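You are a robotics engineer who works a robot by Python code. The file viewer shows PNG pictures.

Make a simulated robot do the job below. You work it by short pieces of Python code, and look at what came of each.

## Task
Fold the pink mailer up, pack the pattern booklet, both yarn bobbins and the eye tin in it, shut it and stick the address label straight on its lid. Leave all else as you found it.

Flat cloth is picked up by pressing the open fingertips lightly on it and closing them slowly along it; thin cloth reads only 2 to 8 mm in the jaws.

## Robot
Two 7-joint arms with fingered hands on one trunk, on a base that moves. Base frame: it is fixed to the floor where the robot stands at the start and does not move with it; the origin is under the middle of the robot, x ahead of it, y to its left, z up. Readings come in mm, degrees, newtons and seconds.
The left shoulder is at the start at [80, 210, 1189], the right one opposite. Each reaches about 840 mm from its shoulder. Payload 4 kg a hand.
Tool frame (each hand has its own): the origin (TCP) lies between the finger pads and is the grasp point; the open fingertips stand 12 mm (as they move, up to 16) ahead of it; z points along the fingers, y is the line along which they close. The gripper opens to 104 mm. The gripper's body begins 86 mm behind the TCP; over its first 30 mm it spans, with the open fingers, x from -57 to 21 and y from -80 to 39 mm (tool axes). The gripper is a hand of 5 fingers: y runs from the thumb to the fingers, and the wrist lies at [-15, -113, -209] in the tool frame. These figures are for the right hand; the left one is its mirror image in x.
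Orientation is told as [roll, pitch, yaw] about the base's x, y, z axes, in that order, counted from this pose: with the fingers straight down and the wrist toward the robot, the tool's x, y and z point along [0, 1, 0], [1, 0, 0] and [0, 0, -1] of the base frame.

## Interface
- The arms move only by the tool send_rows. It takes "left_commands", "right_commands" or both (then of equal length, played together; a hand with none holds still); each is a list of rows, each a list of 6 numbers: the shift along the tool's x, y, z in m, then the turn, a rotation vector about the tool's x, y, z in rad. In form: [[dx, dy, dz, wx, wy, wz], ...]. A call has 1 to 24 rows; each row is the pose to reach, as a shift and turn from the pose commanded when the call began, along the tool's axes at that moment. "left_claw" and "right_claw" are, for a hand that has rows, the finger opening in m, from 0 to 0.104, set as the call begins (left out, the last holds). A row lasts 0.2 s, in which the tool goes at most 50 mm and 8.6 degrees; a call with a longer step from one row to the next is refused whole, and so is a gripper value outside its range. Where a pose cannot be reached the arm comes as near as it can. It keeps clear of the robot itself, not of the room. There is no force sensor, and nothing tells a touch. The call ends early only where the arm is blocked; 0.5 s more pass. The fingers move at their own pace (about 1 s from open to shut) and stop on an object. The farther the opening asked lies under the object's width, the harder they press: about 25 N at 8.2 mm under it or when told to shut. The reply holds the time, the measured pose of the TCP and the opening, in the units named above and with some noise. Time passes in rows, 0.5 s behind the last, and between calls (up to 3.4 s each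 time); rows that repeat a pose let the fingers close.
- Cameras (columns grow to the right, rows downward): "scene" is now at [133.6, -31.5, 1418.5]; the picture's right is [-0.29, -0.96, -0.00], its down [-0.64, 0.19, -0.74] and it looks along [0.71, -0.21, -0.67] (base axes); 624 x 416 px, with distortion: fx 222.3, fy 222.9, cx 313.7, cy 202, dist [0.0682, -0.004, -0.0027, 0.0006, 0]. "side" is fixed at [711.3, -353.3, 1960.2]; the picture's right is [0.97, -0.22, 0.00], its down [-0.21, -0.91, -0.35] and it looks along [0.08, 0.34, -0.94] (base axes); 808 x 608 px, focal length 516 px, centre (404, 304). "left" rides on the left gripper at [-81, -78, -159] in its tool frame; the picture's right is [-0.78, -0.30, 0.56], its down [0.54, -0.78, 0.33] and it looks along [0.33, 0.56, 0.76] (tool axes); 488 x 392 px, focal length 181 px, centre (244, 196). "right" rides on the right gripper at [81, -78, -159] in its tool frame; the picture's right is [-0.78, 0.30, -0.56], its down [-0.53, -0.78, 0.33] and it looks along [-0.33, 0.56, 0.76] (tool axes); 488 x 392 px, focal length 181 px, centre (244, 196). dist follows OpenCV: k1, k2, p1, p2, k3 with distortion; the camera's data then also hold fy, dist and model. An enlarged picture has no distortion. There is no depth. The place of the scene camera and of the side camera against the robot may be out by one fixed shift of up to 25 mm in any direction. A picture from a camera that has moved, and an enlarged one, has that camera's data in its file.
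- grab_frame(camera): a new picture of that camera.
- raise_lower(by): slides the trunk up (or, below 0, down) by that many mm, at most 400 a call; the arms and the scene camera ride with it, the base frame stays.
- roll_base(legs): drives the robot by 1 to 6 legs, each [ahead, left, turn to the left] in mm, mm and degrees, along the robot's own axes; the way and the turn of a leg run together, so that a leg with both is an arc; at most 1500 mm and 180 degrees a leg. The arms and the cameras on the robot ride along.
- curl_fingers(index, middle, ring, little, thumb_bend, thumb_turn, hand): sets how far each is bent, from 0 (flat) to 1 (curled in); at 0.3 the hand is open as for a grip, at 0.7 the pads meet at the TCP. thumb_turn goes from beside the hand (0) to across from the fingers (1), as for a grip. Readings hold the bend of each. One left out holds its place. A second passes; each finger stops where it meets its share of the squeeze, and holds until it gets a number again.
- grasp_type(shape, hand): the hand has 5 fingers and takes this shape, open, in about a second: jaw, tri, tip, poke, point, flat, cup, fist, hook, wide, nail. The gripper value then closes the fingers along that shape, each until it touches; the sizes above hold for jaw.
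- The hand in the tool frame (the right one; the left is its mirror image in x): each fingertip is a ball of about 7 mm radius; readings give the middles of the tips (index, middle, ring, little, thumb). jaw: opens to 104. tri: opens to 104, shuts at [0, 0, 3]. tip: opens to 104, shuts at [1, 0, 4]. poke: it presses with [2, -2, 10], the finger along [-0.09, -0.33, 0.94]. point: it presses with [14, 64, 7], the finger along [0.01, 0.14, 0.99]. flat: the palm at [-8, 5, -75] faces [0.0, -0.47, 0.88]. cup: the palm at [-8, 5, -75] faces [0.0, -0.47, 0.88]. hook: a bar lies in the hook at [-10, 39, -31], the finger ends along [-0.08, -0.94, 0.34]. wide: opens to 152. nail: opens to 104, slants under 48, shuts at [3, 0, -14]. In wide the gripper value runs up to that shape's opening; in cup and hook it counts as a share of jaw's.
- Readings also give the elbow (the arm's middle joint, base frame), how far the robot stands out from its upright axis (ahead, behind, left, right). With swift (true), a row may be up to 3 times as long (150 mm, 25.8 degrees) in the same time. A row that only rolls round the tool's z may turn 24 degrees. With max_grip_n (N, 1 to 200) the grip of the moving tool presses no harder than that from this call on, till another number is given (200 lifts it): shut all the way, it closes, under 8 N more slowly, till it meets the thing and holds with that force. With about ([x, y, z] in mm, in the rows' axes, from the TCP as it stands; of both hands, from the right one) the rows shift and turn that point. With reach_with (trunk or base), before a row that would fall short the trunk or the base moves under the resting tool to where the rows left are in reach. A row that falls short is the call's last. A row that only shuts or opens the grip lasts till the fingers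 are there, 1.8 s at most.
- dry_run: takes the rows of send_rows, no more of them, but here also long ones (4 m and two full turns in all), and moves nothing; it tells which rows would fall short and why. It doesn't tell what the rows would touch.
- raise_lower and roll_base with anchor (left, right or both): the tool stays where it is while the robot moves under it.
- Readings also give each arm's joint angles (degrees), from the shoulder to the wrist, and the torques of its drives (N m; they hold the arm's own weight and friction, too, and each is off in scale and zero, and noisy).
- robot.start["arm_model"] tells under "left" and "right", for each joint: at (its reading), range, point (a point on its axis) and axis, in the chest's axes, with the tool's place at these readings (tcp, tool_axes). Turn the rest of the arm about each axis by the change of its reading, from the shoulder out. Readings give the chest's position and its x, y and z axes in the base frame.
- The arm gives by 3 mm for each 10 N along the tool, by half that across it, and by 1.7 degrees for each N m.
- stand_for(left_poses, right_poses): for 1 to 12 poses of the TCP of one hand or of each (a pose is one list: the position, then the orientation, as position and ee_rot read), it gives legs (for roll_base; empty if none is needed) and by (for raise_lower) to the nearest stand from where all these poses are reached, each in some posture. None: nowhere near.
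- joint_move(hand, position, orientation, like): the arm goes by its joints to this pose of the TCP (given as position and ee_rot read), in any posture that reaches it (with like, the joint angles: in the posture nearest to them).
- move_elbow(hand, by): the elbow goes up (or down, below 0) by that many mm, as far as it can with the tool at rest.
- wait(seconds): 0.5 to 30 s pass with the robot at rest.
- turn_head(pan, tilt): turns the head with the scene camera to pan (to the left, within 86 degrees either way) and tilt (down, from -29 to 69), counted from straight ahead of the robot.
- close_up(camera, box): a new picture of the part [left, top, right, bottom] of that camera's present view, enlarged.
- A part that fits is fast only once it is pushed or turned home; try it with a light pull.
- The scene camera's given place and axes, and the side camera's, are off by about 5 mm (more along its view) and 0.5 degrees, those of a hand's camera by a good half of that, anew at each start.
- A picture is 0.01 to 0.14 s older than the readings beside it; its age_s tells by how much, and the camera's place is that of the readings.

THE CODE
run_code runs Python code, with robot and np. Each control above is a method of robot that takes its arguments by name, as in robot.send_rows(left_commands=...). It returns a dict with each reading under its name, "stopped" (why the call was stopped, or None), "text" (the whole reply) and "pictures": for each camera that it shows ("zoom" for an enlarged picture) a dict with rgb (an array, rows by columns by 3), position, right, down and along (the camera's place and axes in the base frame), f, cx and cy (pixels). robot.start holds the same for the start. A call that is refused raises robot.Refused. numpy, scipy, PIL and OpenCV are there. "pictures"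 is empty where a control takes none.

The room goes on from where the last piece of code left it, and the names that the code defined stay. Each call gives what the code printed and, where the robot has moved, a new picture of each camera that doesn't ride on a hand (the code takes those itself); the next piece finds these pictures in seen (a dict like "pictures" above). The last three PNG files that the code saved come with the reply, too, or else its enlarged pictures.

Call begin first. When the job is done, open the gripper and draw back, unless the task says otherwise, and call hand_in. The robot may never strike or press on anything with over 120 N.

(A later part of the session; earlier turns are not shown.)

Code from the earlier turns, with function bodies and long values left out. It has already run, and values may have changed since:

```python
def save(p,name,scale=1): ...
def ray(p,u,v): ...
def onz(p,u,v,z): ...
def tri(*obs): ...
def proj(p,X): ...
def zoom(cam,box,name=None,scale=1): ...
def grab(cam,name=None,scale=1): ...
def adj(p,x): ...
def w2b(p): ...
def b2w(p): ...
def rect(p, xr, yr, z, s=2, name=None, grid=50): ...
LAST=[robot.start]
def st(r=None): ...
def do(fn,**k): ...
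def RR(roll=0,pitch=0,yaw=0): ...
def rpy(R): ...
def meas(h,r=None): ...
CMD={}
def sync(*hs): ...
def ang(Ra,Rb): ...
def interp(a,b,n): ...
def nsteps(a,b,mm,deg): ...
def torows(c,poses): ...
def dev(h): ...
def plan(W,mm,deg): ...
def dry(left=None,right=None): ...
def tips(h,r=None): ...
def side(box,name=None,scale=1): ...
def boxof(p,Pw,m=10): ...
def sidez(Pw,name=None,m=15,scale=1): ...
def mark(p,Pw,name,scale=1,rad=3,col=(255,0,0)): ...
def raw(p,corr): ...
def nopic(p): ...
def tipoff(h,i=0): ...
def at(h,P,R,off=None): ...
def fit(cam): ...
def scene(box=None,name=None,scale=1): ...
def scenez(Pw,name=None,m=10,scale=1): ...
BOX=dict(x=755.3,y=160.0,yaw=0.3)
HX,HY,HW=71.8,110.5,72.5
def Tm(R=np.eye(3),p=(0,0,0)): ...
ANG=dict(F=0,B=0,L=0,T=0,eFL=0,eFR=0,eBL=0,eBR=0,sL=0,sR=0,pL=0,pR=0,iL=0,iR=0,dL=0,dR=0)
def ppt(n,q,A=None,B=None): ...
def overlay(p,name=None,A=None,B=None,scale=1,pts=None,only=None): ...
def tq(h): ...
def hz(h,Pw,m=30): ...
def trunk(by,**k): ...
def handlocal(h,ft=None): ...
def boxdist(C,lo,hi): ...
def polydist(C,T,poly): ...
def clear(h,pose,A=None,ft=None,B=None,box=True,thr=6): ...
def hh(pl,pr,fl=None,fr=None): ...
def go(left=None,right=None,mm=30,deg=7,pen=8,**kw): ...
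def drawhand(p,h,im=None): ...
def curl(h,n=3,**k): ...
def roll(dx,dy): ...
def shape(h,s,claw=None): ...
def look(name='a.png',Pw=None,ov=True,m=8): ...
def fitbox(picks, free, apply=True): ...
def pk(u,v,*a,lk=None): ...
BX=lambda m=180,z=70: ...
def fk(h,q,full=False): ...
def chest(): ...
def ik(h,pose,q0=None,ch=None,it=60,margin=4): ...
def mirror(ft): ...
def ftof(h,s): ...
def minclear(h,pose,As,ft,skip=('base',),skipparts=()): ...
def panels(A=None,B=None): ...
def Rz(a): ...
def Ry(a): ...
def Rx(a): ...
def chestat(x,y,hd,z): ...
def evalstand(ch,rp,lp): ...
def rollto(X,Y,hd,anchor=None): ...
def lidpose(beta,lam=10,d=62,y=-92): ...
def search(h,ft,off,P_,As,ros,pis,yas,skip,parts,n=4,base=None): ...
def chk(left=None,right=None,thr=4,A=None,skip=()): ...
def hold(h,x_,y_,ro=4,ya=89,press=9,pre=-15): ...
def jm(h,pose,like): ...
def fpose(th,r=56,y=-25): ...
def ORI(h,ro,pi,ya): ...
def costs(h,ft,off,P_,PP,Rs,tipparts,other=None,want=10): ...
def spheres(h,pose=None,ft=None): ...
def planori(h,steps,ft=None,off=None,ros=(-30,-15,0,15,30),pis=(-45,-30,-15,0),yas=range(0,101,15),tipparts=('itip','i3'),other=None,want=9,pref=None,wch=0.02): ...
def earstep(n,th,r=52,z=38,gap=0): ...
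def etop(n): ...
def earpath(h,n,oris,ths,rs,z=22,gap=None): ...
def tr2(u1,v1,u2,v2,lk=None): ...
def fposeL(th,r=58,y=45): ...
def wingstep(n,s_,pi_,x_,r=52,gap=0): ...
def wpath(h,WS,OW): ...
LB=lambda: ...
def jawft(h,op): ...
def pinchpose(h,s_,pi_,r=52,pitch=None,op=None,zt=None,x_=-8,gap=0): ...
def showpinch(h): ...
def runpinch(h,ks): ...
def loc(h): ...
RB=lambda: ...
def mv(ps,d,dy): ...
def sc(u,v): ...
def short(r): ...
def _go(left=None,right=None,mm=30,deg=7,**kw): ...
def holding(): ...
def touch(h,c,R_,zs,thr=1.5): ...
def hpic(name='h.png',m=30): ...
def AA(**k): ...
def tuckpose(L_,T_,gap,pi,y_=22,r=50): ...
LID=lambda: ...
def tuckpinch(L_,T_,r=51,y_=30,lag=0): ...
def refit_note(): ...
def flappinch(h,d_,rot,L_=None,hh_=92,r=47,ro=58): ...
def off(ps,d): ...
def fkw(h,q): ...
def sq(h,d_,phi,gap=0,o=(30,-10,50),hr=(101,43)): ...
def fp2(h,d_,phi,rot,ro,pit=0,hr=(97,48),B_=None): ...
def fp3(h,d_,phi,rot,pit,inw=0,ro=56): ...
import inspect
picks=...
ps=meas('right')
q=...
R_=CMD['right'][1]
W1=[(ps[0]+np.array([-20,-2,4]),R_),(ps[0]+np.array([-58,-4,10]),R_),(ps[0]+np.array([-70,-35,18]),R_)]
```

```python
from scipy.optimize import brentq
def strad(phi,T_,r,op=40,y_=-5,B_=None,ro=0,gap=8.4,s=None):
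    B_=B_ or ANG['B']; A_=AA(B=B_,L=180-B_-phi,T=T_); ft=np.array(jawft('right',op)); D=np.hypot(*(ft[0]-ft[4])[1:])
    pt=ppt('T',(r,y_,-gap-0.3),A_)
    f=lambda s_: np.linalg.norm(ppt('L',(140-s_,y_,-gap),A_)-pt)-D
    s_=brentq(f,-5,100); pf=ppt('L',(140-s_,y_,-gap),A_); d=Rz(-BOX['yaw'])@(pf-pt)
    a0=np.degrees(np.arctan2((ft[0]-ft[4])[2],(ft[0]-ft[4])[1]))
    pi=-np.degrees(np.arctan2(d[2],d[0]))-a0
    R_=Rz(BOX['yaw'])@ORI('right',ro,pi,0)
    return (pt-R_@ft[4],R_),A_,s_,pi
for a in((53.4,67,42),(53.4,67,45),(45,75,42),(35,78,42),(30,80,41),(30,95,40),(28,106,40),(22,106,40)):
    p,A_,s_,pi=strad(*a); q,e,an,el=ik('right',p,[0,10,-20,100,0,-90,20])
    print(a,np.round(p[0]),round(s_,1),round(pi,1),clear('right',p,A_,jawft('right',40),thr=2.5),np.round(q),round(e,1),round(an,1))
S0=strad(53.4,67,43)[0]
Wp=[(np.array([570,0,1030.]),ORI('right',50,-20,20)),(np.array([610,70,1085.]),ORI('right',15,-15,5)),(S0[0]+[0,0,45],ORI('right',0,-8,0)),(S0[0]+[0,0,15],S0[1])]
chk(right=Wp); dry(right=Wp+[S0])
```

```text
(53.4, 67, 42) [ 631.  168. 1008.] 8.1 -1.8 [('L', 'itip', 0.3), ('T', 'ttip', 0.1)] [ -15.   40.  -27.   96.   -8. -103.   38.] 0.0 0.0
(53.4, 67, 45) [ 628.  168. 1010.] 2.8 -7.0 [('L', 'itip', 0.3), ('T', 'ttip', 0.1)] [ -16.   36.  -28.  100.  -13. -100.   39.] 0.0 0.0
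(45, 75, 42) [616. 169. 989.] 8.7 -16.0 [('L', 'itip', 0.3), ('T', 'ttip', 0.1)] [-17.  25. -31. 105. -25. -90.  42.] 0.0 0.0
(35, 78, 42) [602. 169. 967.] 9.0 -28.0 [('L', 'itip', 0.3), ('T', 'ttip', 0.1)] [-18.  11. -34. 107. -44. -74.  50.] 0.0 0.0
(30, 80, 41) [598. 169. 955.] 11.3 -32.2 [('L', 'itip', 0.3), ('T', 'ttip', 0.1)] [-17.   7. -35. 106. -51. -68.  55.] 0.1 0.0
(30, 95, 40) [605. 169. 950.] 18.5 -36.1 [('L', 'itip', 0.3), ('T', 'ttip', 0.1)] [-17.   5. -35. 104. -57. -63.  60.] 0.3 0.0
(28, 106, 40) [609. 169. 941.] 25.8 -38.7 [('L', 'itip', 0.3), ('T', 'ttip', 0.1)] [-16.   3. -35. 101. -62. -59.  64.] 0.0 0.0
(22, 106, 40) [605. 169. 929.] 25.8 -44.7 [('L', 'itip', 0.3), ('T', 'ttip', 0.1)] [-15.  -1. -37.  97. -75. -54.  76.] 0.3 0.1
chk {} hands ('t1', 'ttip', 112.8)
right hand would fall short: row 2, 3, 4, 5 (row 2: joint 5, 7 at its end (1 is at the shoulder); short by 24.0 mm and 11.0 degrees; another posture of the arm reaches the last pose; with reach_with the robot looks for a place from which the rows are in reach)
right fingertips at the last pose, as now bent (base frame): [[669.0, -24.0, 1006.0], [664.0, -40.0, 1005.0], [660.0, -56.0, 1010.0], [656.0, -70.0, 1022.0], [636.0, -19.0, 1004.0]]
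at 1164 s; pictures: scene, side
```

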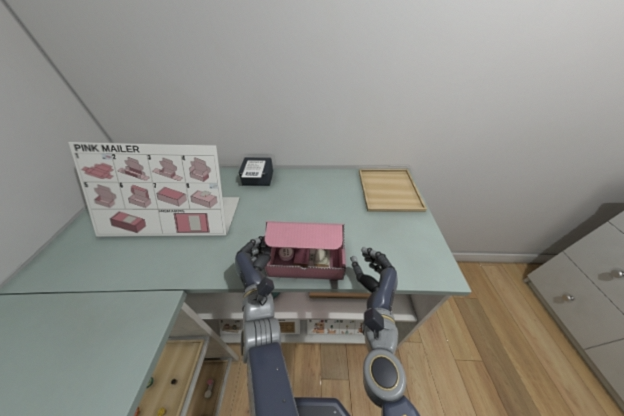

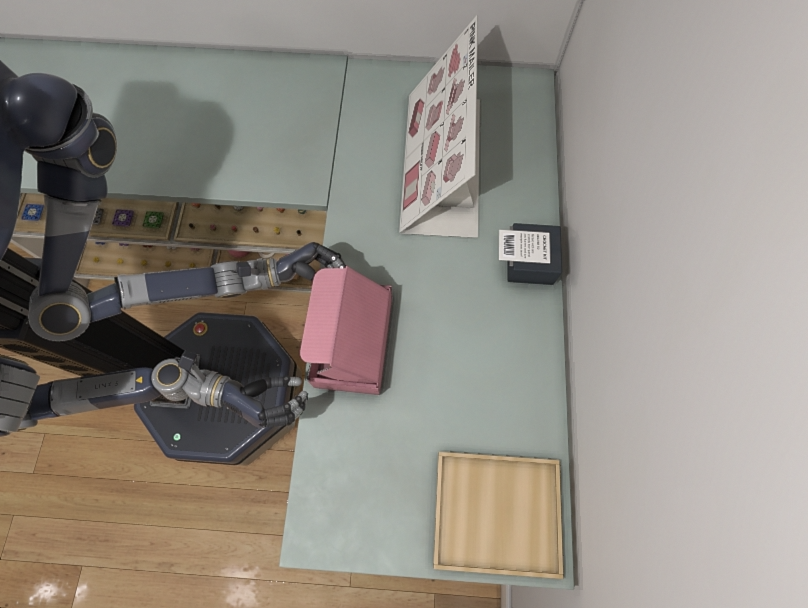

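```python
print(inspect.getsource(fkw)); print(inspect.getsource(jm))
q0=np.array(LAST[0]['right_joint angles'])
Pm=(np.array([590,10,1040.]),ORI('right',15,-25,10)); qm=ik('right',Pm,[-20,10,-20,110,-30,-80,50])[0]
Pa=(S0[0]+[0,0,45],ORI('right',0,-10,0)); qa=ik('right',Pa,qm)[0]
print(np.round(q0),np.round(qm),np.round(qa))
path=[fkw('right',q0+(qm-q0)*t)[:2] for t in np.linspace(0,1,9)[1:]]+[fkw('right',qm+(qa-qm)*t)[:2] for t in (0.33,0.66)]+[Pa]
for p in path: print(np.round(p[0]),clear('right',p,thr=25))
dry(right=path+[S0])
```

```text
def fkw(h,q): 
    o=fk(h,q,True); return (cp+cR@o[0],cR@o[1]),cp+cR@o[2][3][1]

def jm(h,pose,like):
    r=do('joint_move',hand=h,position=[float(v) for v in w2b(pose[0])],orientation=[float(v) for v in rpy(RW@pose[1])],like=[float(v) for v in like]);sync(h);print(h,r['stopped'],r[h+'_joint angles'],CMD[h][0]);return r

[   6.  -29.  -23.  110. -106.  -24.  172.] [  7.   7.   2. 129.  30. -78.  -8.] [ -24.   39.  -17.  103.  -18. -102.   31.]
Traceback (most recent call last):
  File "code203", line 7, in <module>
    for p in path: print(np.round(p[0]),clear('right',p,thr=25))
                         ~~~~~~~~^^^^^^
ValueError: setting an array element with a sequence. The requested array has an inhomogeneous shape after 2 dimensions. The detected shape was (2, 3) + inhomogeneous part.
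at 1164 s; pictures: none, as the robot has not moved
```

```python
cp,cR=chest()
qm=np.array([-12,8,-18,122,-25,-75,50.])
path=[fkw('right',q0+(qm-q0)*t)[0] for t in np.linspace(0,1,9)[1:]]+[fkw('right',qm+(qa-qm)*t)[0] for t in (0.25,0.5,0.75)]+[Pa]
for p in path: print(np.round(p[0]),clear('right',p,thr=25),hh(CMD['left'],p))
dry(right=path+[S0])
```

```text
[594.  10. 982.] [] ('wrist', 'wrist', 128.7)
[609.  -5. 996.] [] ('wrist', 'wrist', 129.1)
[ 620.  -13. 1004.] [] ('wrist', 'wrist', 131.5)
[ 627.  -10. 1006.] [] ('wrist', 'wrist', 136.2)
[ 631.    2. 1006.] [] ('cam', 'wrist', 134.7)
[ 631.   25. 1006.] [] ('cam', 'cam', 126.5)
[ 624.   55. 1008.] [('L', 'itip', 12.4), ('T', 'ttip', 2.8), ('dR', 'itip', 15.2)] ('cam', 'cam', 114.9)
[ 610.   89. 1013.] [('L', 'itip', 12.4), ('T', 'ttip', 0.9), ('dR', 'mtip', 17.8)] ('cam', 'cam', 104.2)
[ 621.  109. 1014.] [('L', 'mtip', 3.4), ('T', 'mtip', 0.3), ('dR', 'rtip', 14.1)] ('cam', 'cam', 96.0)
[ 628.  129. 1022.] [('L', 'mtip', 6.0), ('T', 'mtip', 6.0)] ('cam', 'cam', 97.4)
[ 631.  149. 1035.] [('L', 'mtip', 19.1), ('T', 'mtip', 19.1)] ('cam', 'cam', 107.9)
[ 630.  168. 1054.] [] ('cam', 't1', 121.4)
every row is in reach
right fingertips at the last pose, as now bent (base frame): [[669.0, -24.0, 1006.0], [664.0, -40.0, 1005.0], [660.0, -56.0, 1010.0], [656.0, -70.0, 1022.0], [636.0, -19.0, 1004.0]]
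at 1164 s; pictures: scene, side
```

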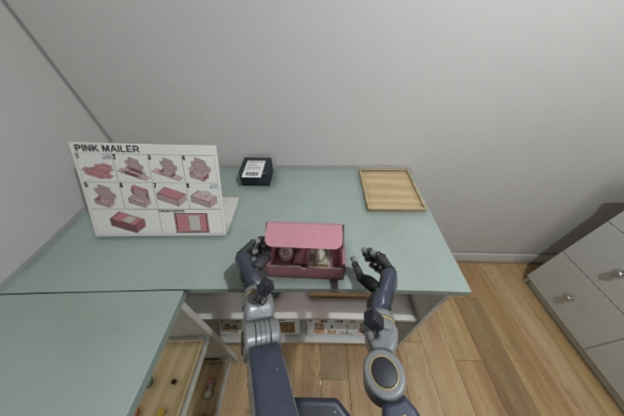

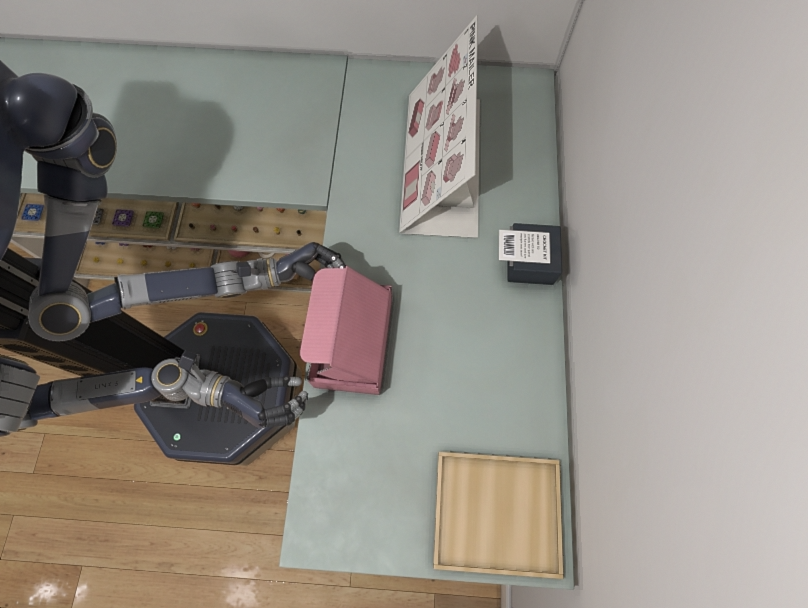

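```python
dz=[0,0,0,0,10,25,40,45,45,38,25,0]
path2=[(p[0]+[0,0,d],p[1]) for p,d in zip(path,dz)]
w=chk(right=path2,thr=15); r=dry(right=path2)
if 'every row' in r['text'] and not w:
    go(right=path2[:6],mm=20,deg=6)
    go(right=path2[6:],mm=20,deg=6,right_claw=0.04,max_grip_n=200)
    print(dev('left'),LAST[0]['right_fingertips'],LAST[0]['left_grip_width'])
look('a1.png')
```

```text
chk {} hands ('cam', 't1', 121.4)
every row is in reach
right fingertips at the last pose, as now bent (base frame): [[669.0, -24.0, 1052.0], [664.0, -40.0, 1052.0], [660.0, -55.0, 1056.0], [655.0, -70.0, 1069.0], [636.0, -20.0, 1048.0]]
right at [ 631.4   22.9 1030. ] rpy [ 39.8 -22.6 -48. ] dev [ 0.8 -1.6 -0.8] [-0.  -0.   0.1] grip 16.2 q [ 19   3 -47 122 -43 -68  77]
right at [ 630.4  167.8 1053.7] rpy [-0.  -9.9  0.1] dev [ 0.5 -0.4 -0. ] [-0.   0.1  0.1] grip 37.1 q [  -3   48  -46  104    0 -106   48]
(array([ 1.05,  0.41, -1.01]), array([-0.16,  0.33,  0.16])) [[6.2, 26.9, 3.7], [-10.9, 27.1, 3.3], [-27.6, 27.1, 0.0], [-42.8, 28.5, -11.6], [-1.3, -26.6, 2.8]] 0.2
at 1170 s; pictures: scene, side, a1.png
```

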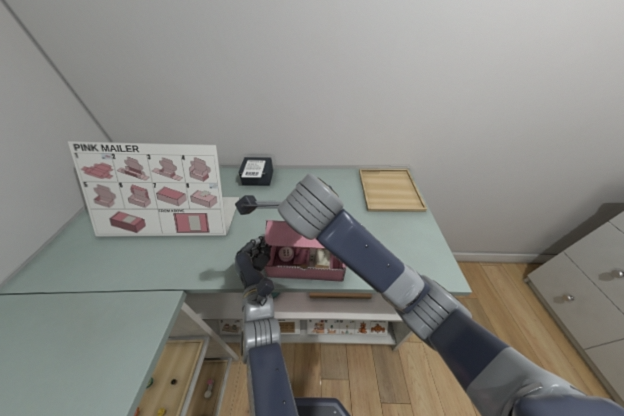

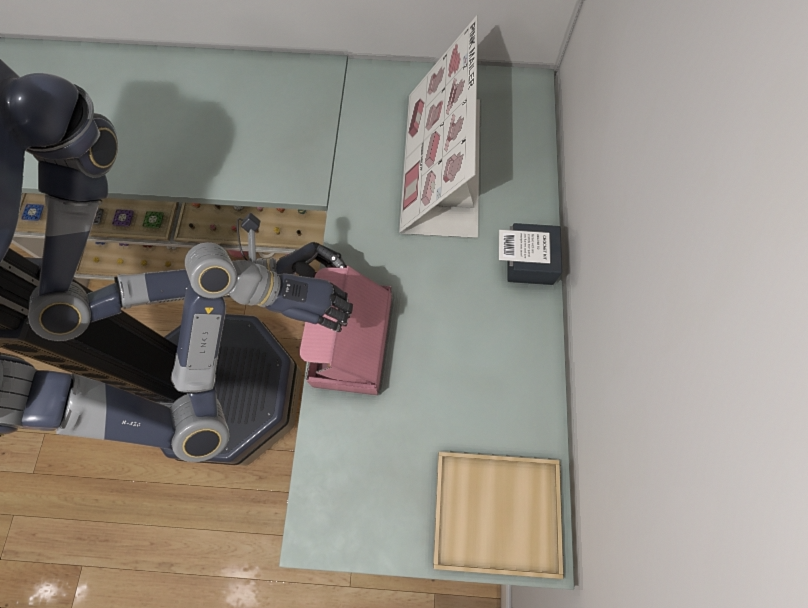

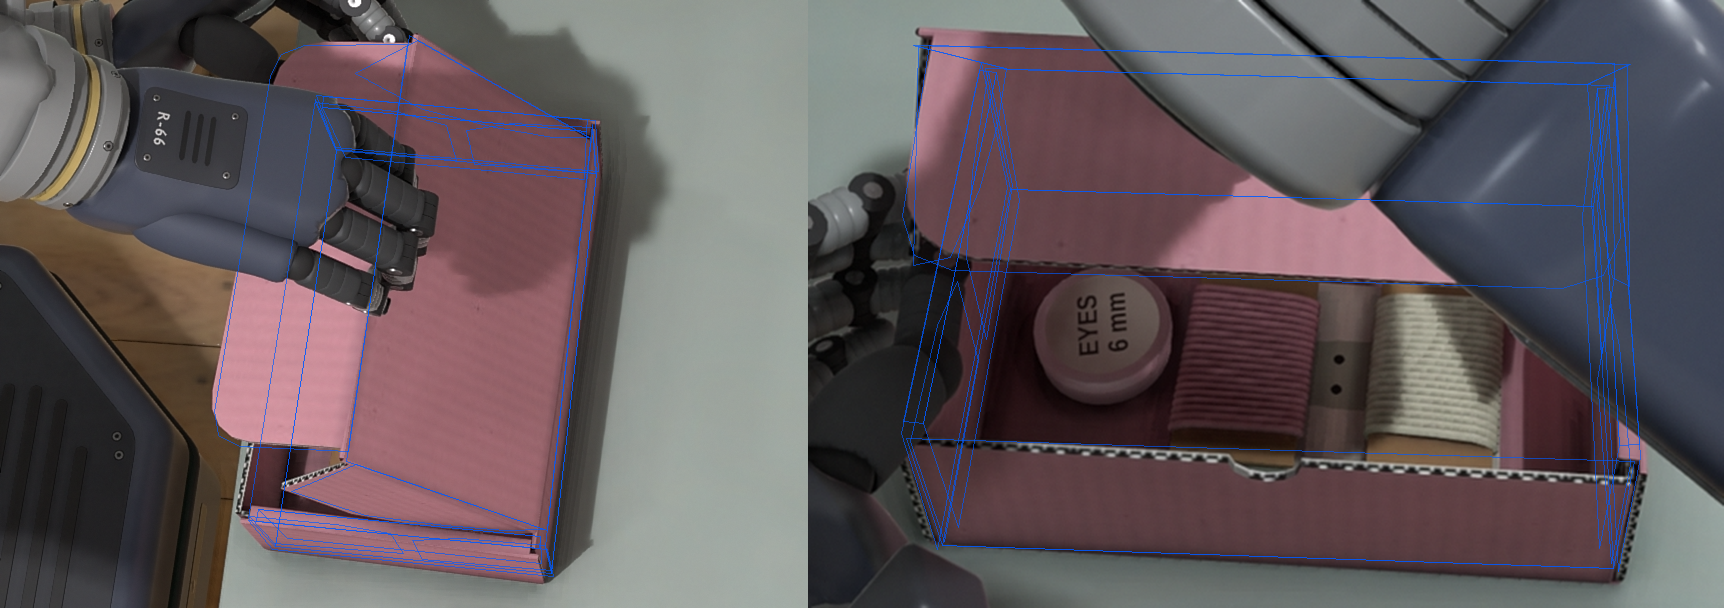

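```python
picks=[pk(412,36,'L',(140,102.5,0)),pk(344,461,'L',(140,-102.5,0)),pk(593,137,'L',(0,102.5,0)),pk(535,536,'L',(0,-102.5,0)),
pk(224,330,'T',(67,-82,0),(67,82,0)),pk(918,32,'L',(140,102.5,0)),pk(1100,451,'F',(-HW,-HY,0),(-HW,HY,0)),pk(1500,470,'F',(-HW,-HY,0),(-HW,HY,0)),pk(1200,267,'T',(67,-82,0),(67,82,0)),
pk(546,583,'base',(HX+1,-113.5,0))]
fitbox(picks,['x','y','yaw','L','T','B'])
phi=180-ANG['B']-ANG['L']; print('phi',phi)
S0,A_,s_,pi=strad(phi,ANG['T'],41); print(S0[0],s_,pi)
go(right=[(S0[0]+[2,0,14],S0[1]),(S0[0]+[0,0,3],S0[1])],mm=8)
def rel(h='right'):
    PP=panels(); t=tips(h)
    print('fingers in L',np.round((t[:3]-PP['L'][0][:3,3])@PP['L'][0][:3,:3],1).tolist(),'thumb in T',np.round((t[4]-PP['T'][0][:3,3])@PP['T'][0][:3,:3],1))
rel()
hpic('h.png',60)
look('a1.png')
```

```text
{'x': 655.8, 'y': 172.0, 'yaw': -2.3, 'L': 34.9, 'T': 66.5, 'B': 90.2} res mm [ 0.9 -0.5 -0.3 -0.  -1.6  2.7  1.4 -1.3 -0.  -0.5  0.5 -0.7 -0.5 -0.  -1.1 -0.3]
phi 54.946011444250274
[ 632.55  167.93 1010.42] 9.63872652412003 1.6785863219768415
right at [ 631.4  166.7 1012.6] rpy [ 0.2  1.6 -2.1] dev [-1.2 -1.3 -0.8] [ 0.2 -0.1  0.2] grip 37.1 q [  -5   48  -42   95    6 -107   48]
fingers in L [[133.3, -0.0, -9.2], [133.4, -17.1, -9.6], [136.0, -33.8, -11.6]] thumb in T [ 40.8  -7.7 -10.5]
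at 1172 s; pictures: scene, side, h.png, a1.png
```

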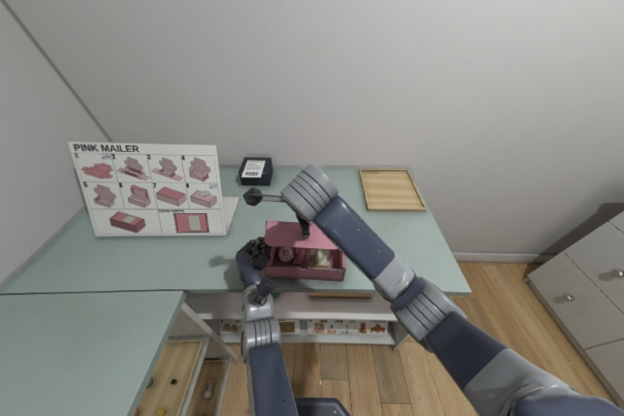

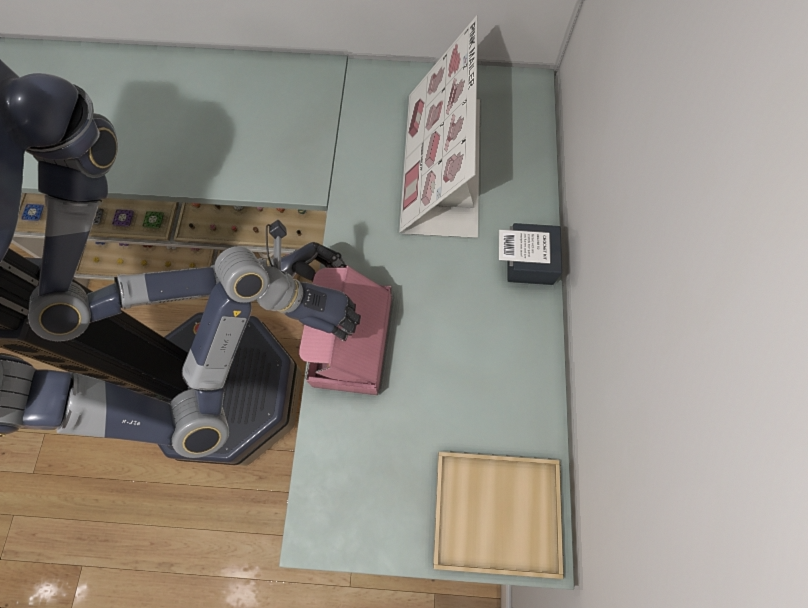

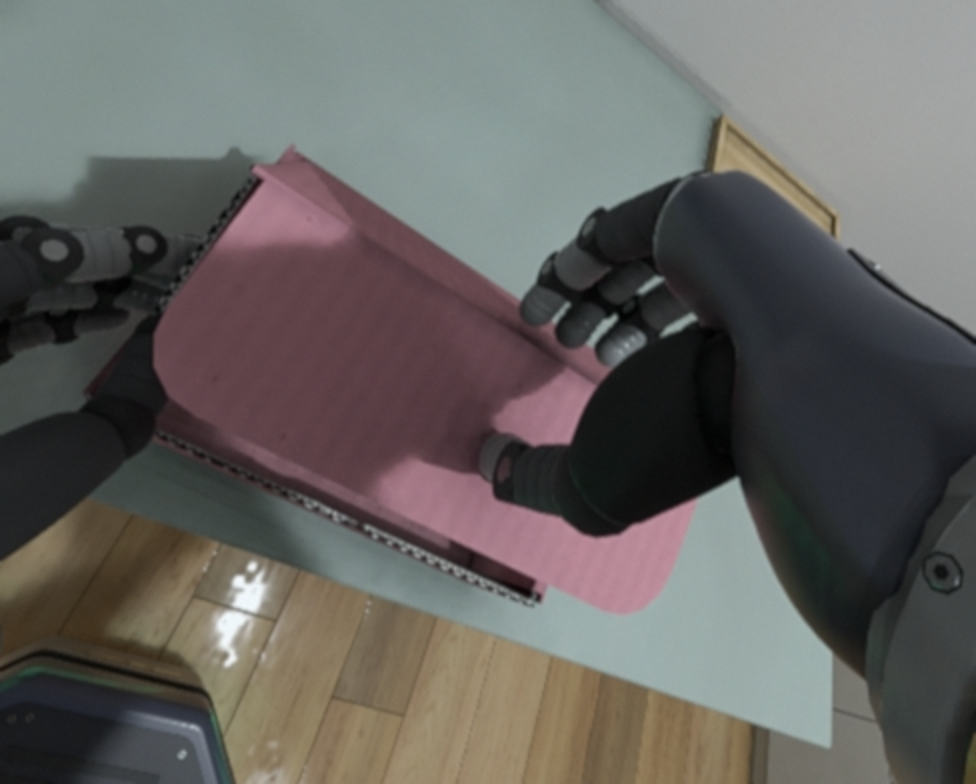

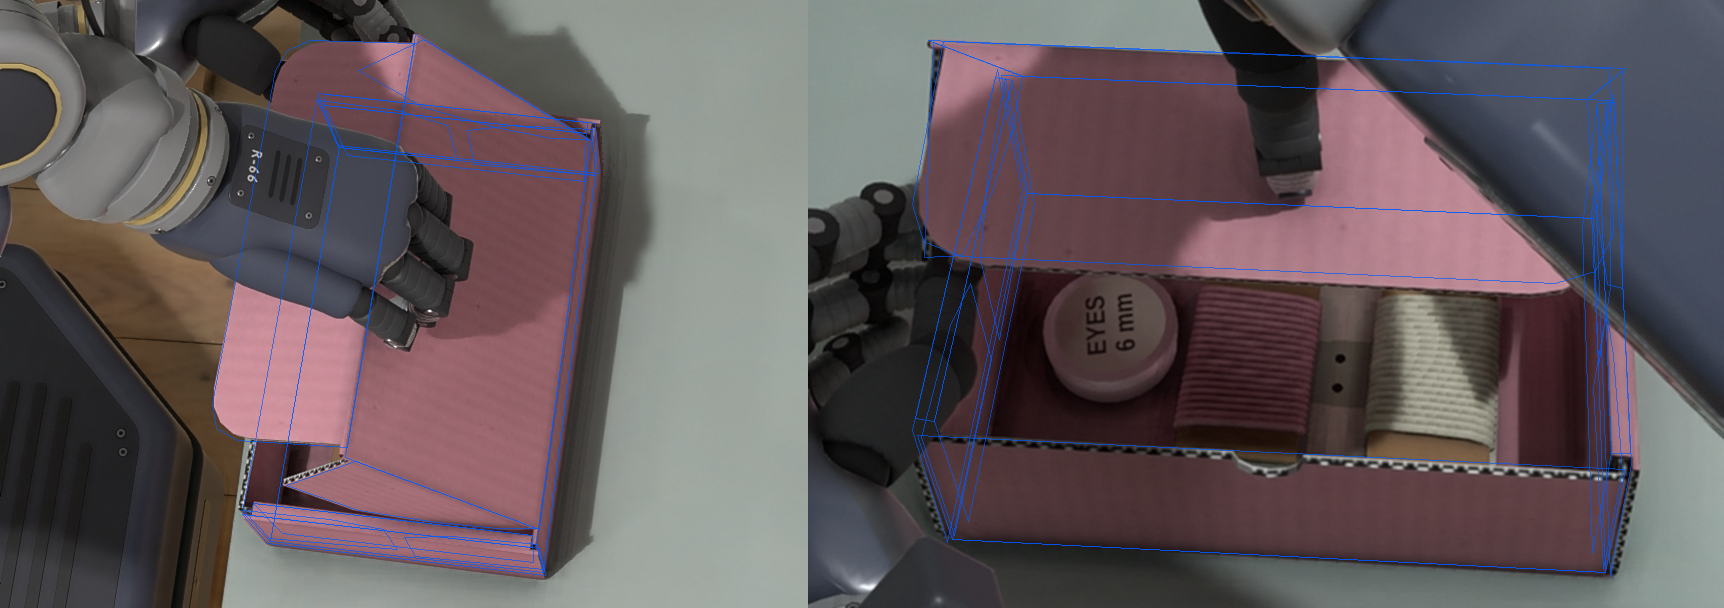

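```python
S1,A_,s_,pi=strad(52.5,73,41); print(S1[0],s_,pi)
go(right=S1,mm=3,deg=3)
print(dev('left'))
ANG.update(A_)
rel()
psl=meas('left'); e1=Rz(BOX['yaw'])@np.array([1.,0,0]); ey=Rz(BOX['yaw'])@np.array([0,1.,0])
for v in ([-1,0.05,0.1],[-1,0.1,0.0],[-1,0.3,0.0]):
    print(v,[(d,clear('left',(psl[0]+d*Rz(BOX['yaw'])@np.array(v),psl[1]),ft=jawft('left',16),thr=5)) for d in(0,10,20,30,40,50,60)])
look('a1.png')
```

```text
[ 627.79  168.12 1003.69] 10.217624753128195 -5.283347597783594
right at [ 629.   165.9 1005.1] rpy [ 0.2 -5.3 -2. ] dev [ 1.2 -2.2  1.4] [ 0.2 -0.   0.3] grip 39.1 q [  -3   43  -46  100   -2 -103   50]
(array([ 1.13, -0.51, -0.31]), array([-0.1 ,  0.2 ,  0.14]))
fingers in L [[130.6, -0.8, -10.7], [130.8, -17.9, -11.1], [133.5, -34.6, -12.9]] thumb in T [ 39.6  -7.3 -10. ]
[-1, 0.05, 0.1] [(0, [('dL', 'ttip', 3.8)]), (10, [('dL', 'ttip', 3.7)]), (20, [('dL', 'ttip', 4.4)]), (30, []), (40, []), (50, []), (60, [])]
[-1, 0.1, 0.0] [(0, [('dL', 'ttip', 3.8)]), (10, [('dL', 'ttip', 3.3)]), (20, [('dL', 'ttip', 4.1)]), (30, []), (40, []), (50, []), (60, [])]
[-1, 0.3, 0.0] [(0, [('dL', 'ttip', 3.8)]), (10, [('dL', 'ttip', 1.3)]), (20, [('dL', 'ttip', 0.8)]), (30, []), (40, []), (50, []), (60, [])]
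at 1173 s; pictures: scene, side, a1.png
```

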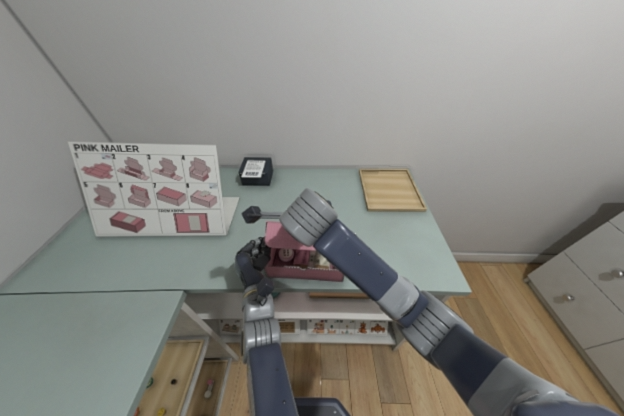

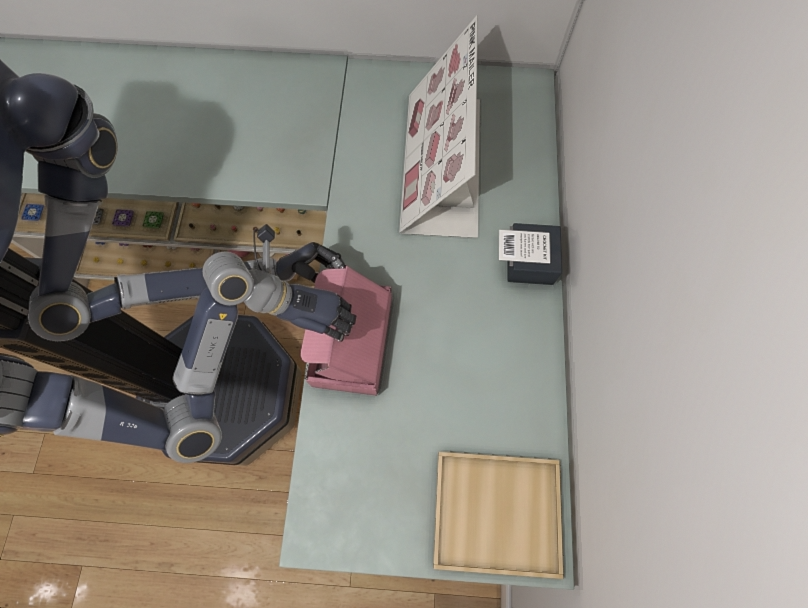

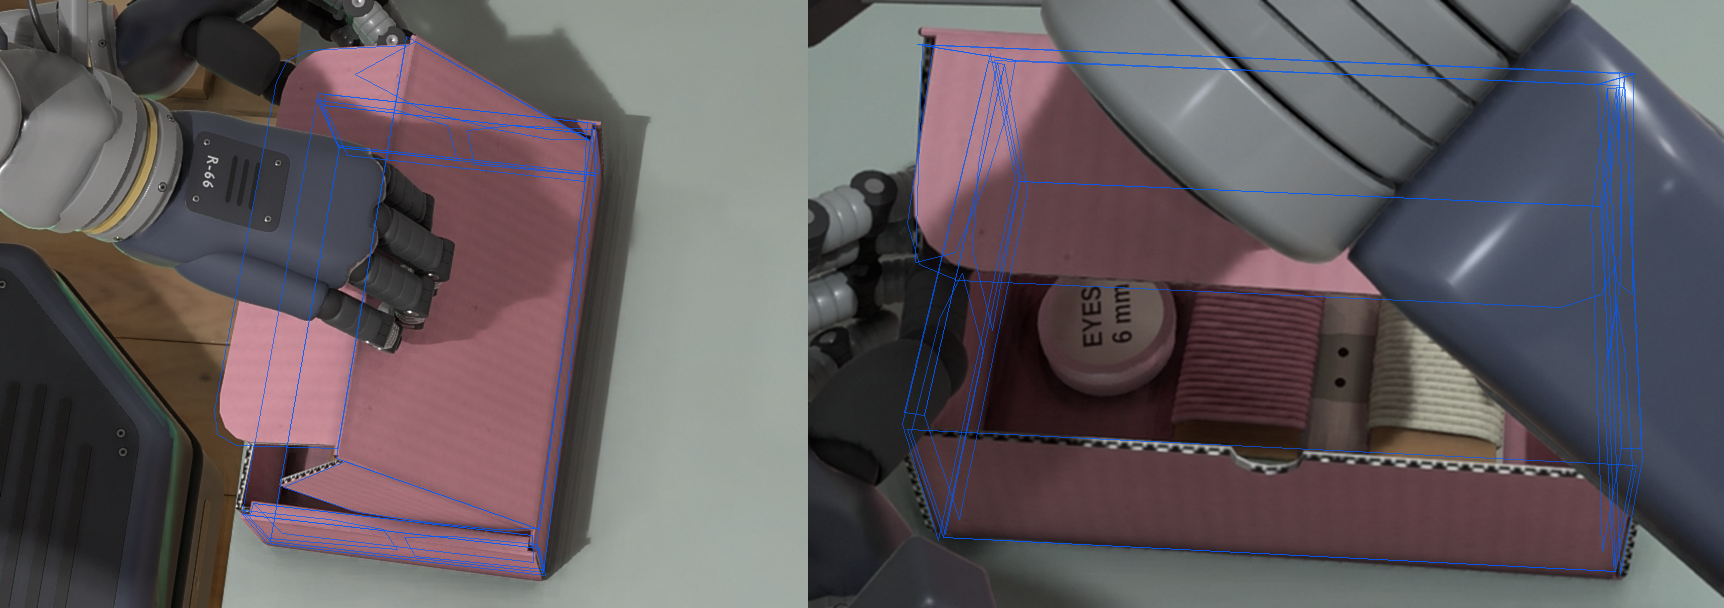

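```python
S2,A_,s_,pi=strad(51,75,41)
go(right=[S2]*4,left=[CMD['left']]*4,left_claw=0.016,mm=3)
ANG.update(A_); rel()
look('a1.png')
hz('left',np.vstack([ppt('dL',(x_,y_,0)) for x_,y_ in((2,0),(61,63.5),(111,63.5),(134,0))]),30); 
```

```text
left at [634.1 281.5 939.9] rpy [-76.3 -10.5  67.8] dev [ 1.4 -0.  -0.4] [0.  0.2 0.1] grip 14.6 q [ 79 -53 -48  98 -61  23  92]
right at [626.1 166.5 999.8] rpy [ 0.4 -8.  -2.2] dev [ 1.  -1.7 -0.4] [0.4 0.1 0.1] grip 39.4 q [  -2   41  -48  102   -5 -101   51]
fingers in L [[129.6, -0.8, -7.1], [129.9, -17.2, -8.8], [132.9, -33.7, -8.1]] thumb in T [37.5 -6.9 -7.3]
at 1175 s; pictures: scene, side, a1.png
```

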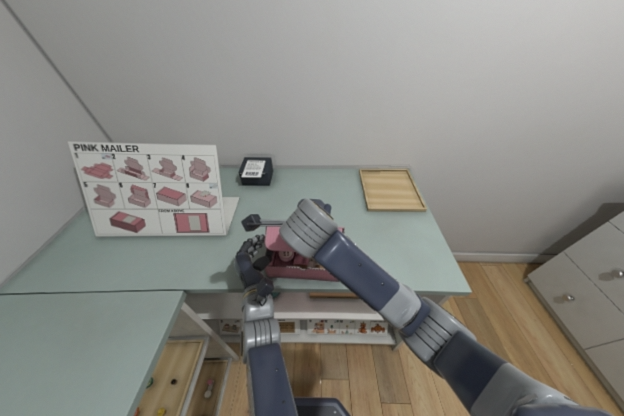

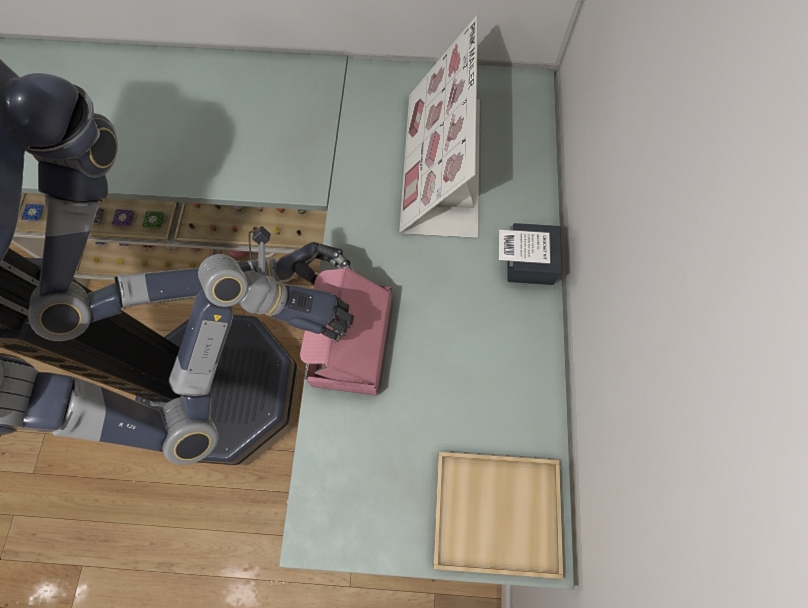

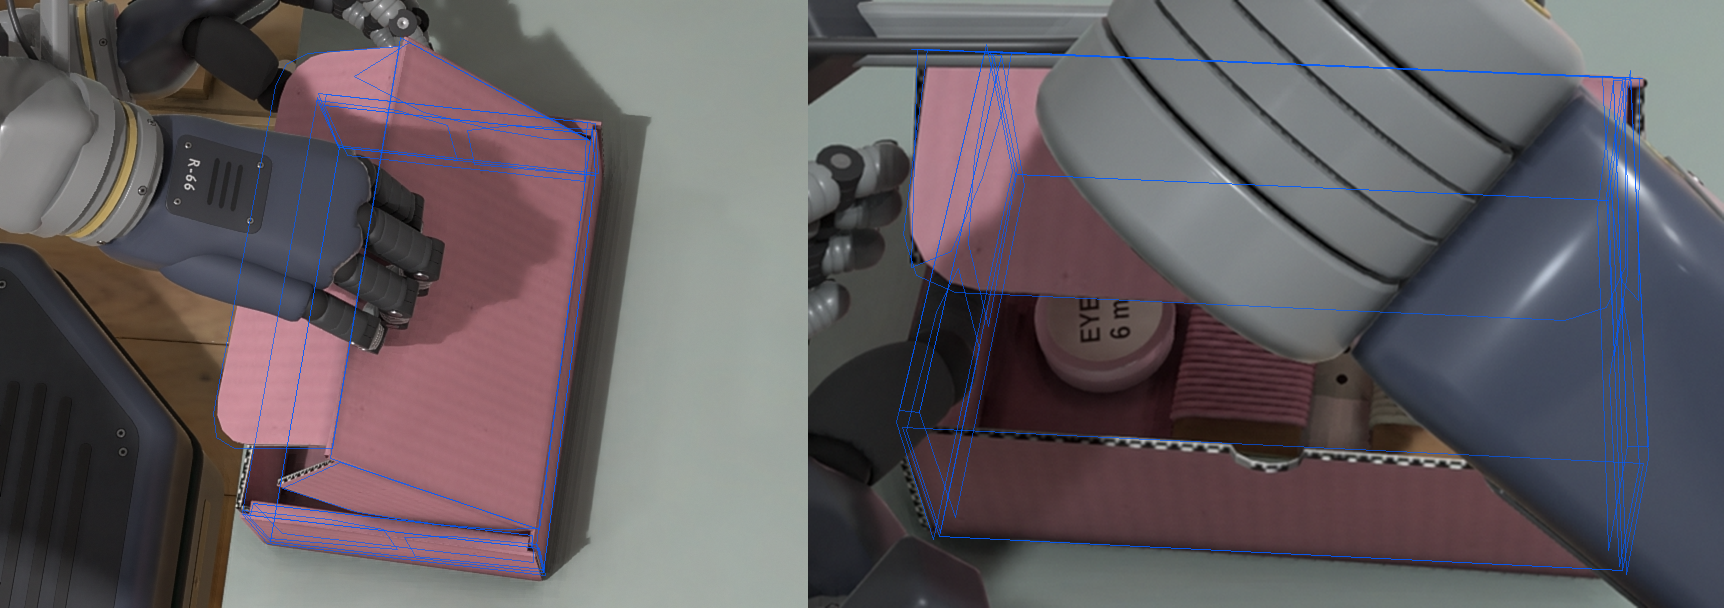

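```python
psl=CMD['left']; R_=psl[1]
Wl=[(psl[0]-20*e1+1*ey+[0,0,1],R_),(psl[0]-42*e1+5*ey+[0,0,2],R_),(psl[0]-48*e1+55*ey+[0,0,8],R_)]
w=chk(left=Wl); r=dry(left=Wl)
if 'every row' in r['text']:
    go(left=Wl,mm=7)
look('a1.png')
z=hz('left',np.vstack([ppt('dL',(x_,y_,0)) for x_,y_ in((2,0),(61,63.5),(111,63.5),(134,0))]),30); save(z['rgb'],'h.png')
```

```text
chk {('left', 'dL'): (3.9, 'ttip', 0, 8)} hands ('cam', 'cam', 87.0)
every row is in reach
left fingertips at the last pose, as now bent (base frame): [[673.0, 159.0, 955.0], [673.0, 165.0, 939.0], [669.0, 173.0, 924.0], [660.0, 185.0, 914.0], [654.0, 139.0, 944.0]]
left at [586.6 339.5 948.3] rpy [-76.3 -10.4  67.8] dev [-0.4  1.2 -0. ] [-0.1  0.3  0.1] grip 15.7 q [ 73 -51 -36 108 -76  27 115]
at 1178 s; pictures: scene, side, a1.png, h.png
```

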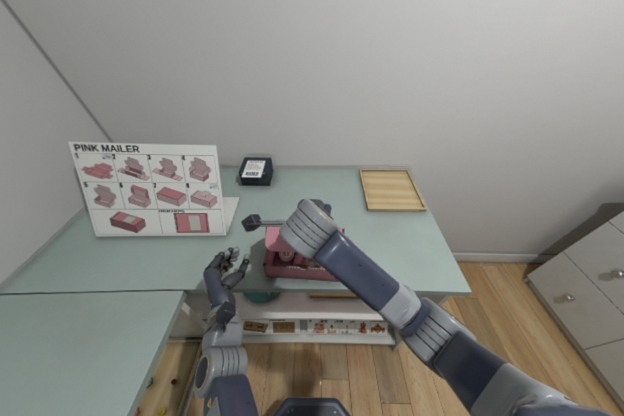

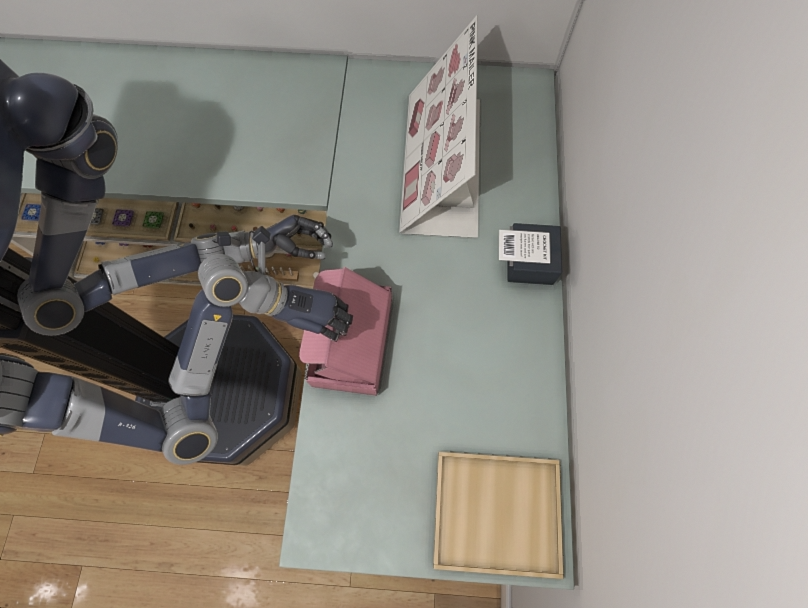

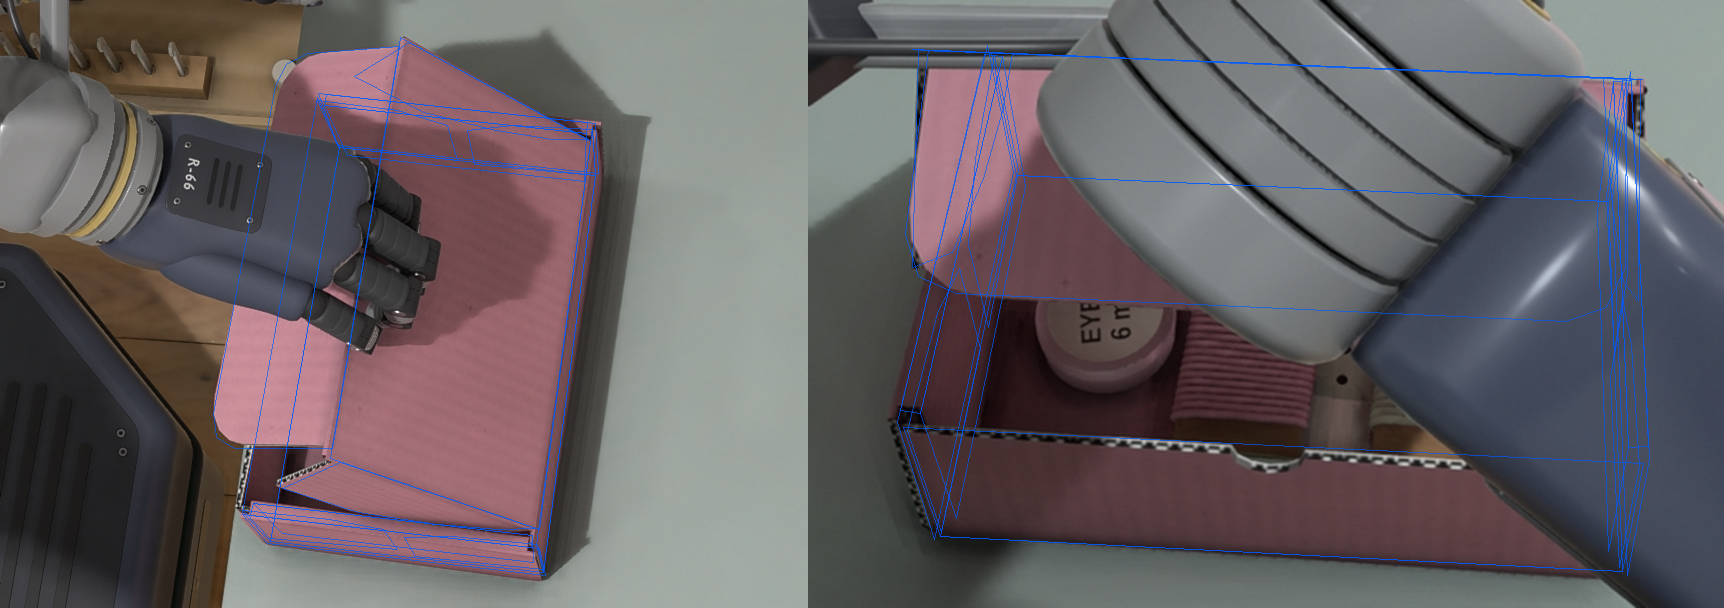

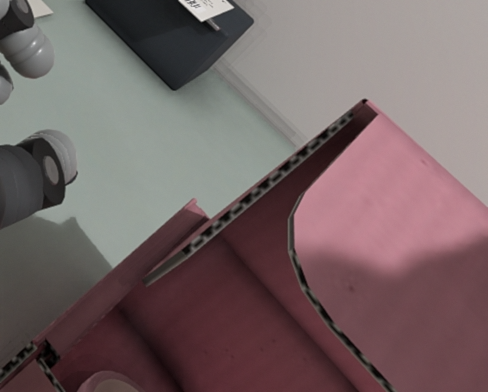

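```python
SS=[strad(p_,t_,41) for p_,t_ in((47,76),(43,77),(40,78))]
chk(right=[s[0] for s in SS],skip=('L','T'))
go(right=[s[0] for s in SS],mm=3,deg=2.5)
ANG.update(SS[-1][1]); rel()
look('a1.png')
z=hz('left',np.vstack([ppt('dL',(x_,y_,0)) for x_,y_ in((2,0),(61,63.5),(111,63.5),(134,0))]),30); save(z['rgb'],'h.png')
```

```text
chk {} hands ('cam', 'cam', 41.8)
right at [608.2 168.7 979.1] rpy [  0.5 -20.7  -2.2] dev [ 1.  -0.3  1.5] [0.5 0.3 0.3] grip 35.8 q [  4  28 -62 108 -25 -91  56]
fingers in L [[130.8, 1.0, -6.9], [130.2, -16.4, -8.4], [133.5, -32.8, -10.4]] thumb in T [37.9 -5.4 -8.3]
at 1181 s; pictures: scene, side, a1.png, h.png
```

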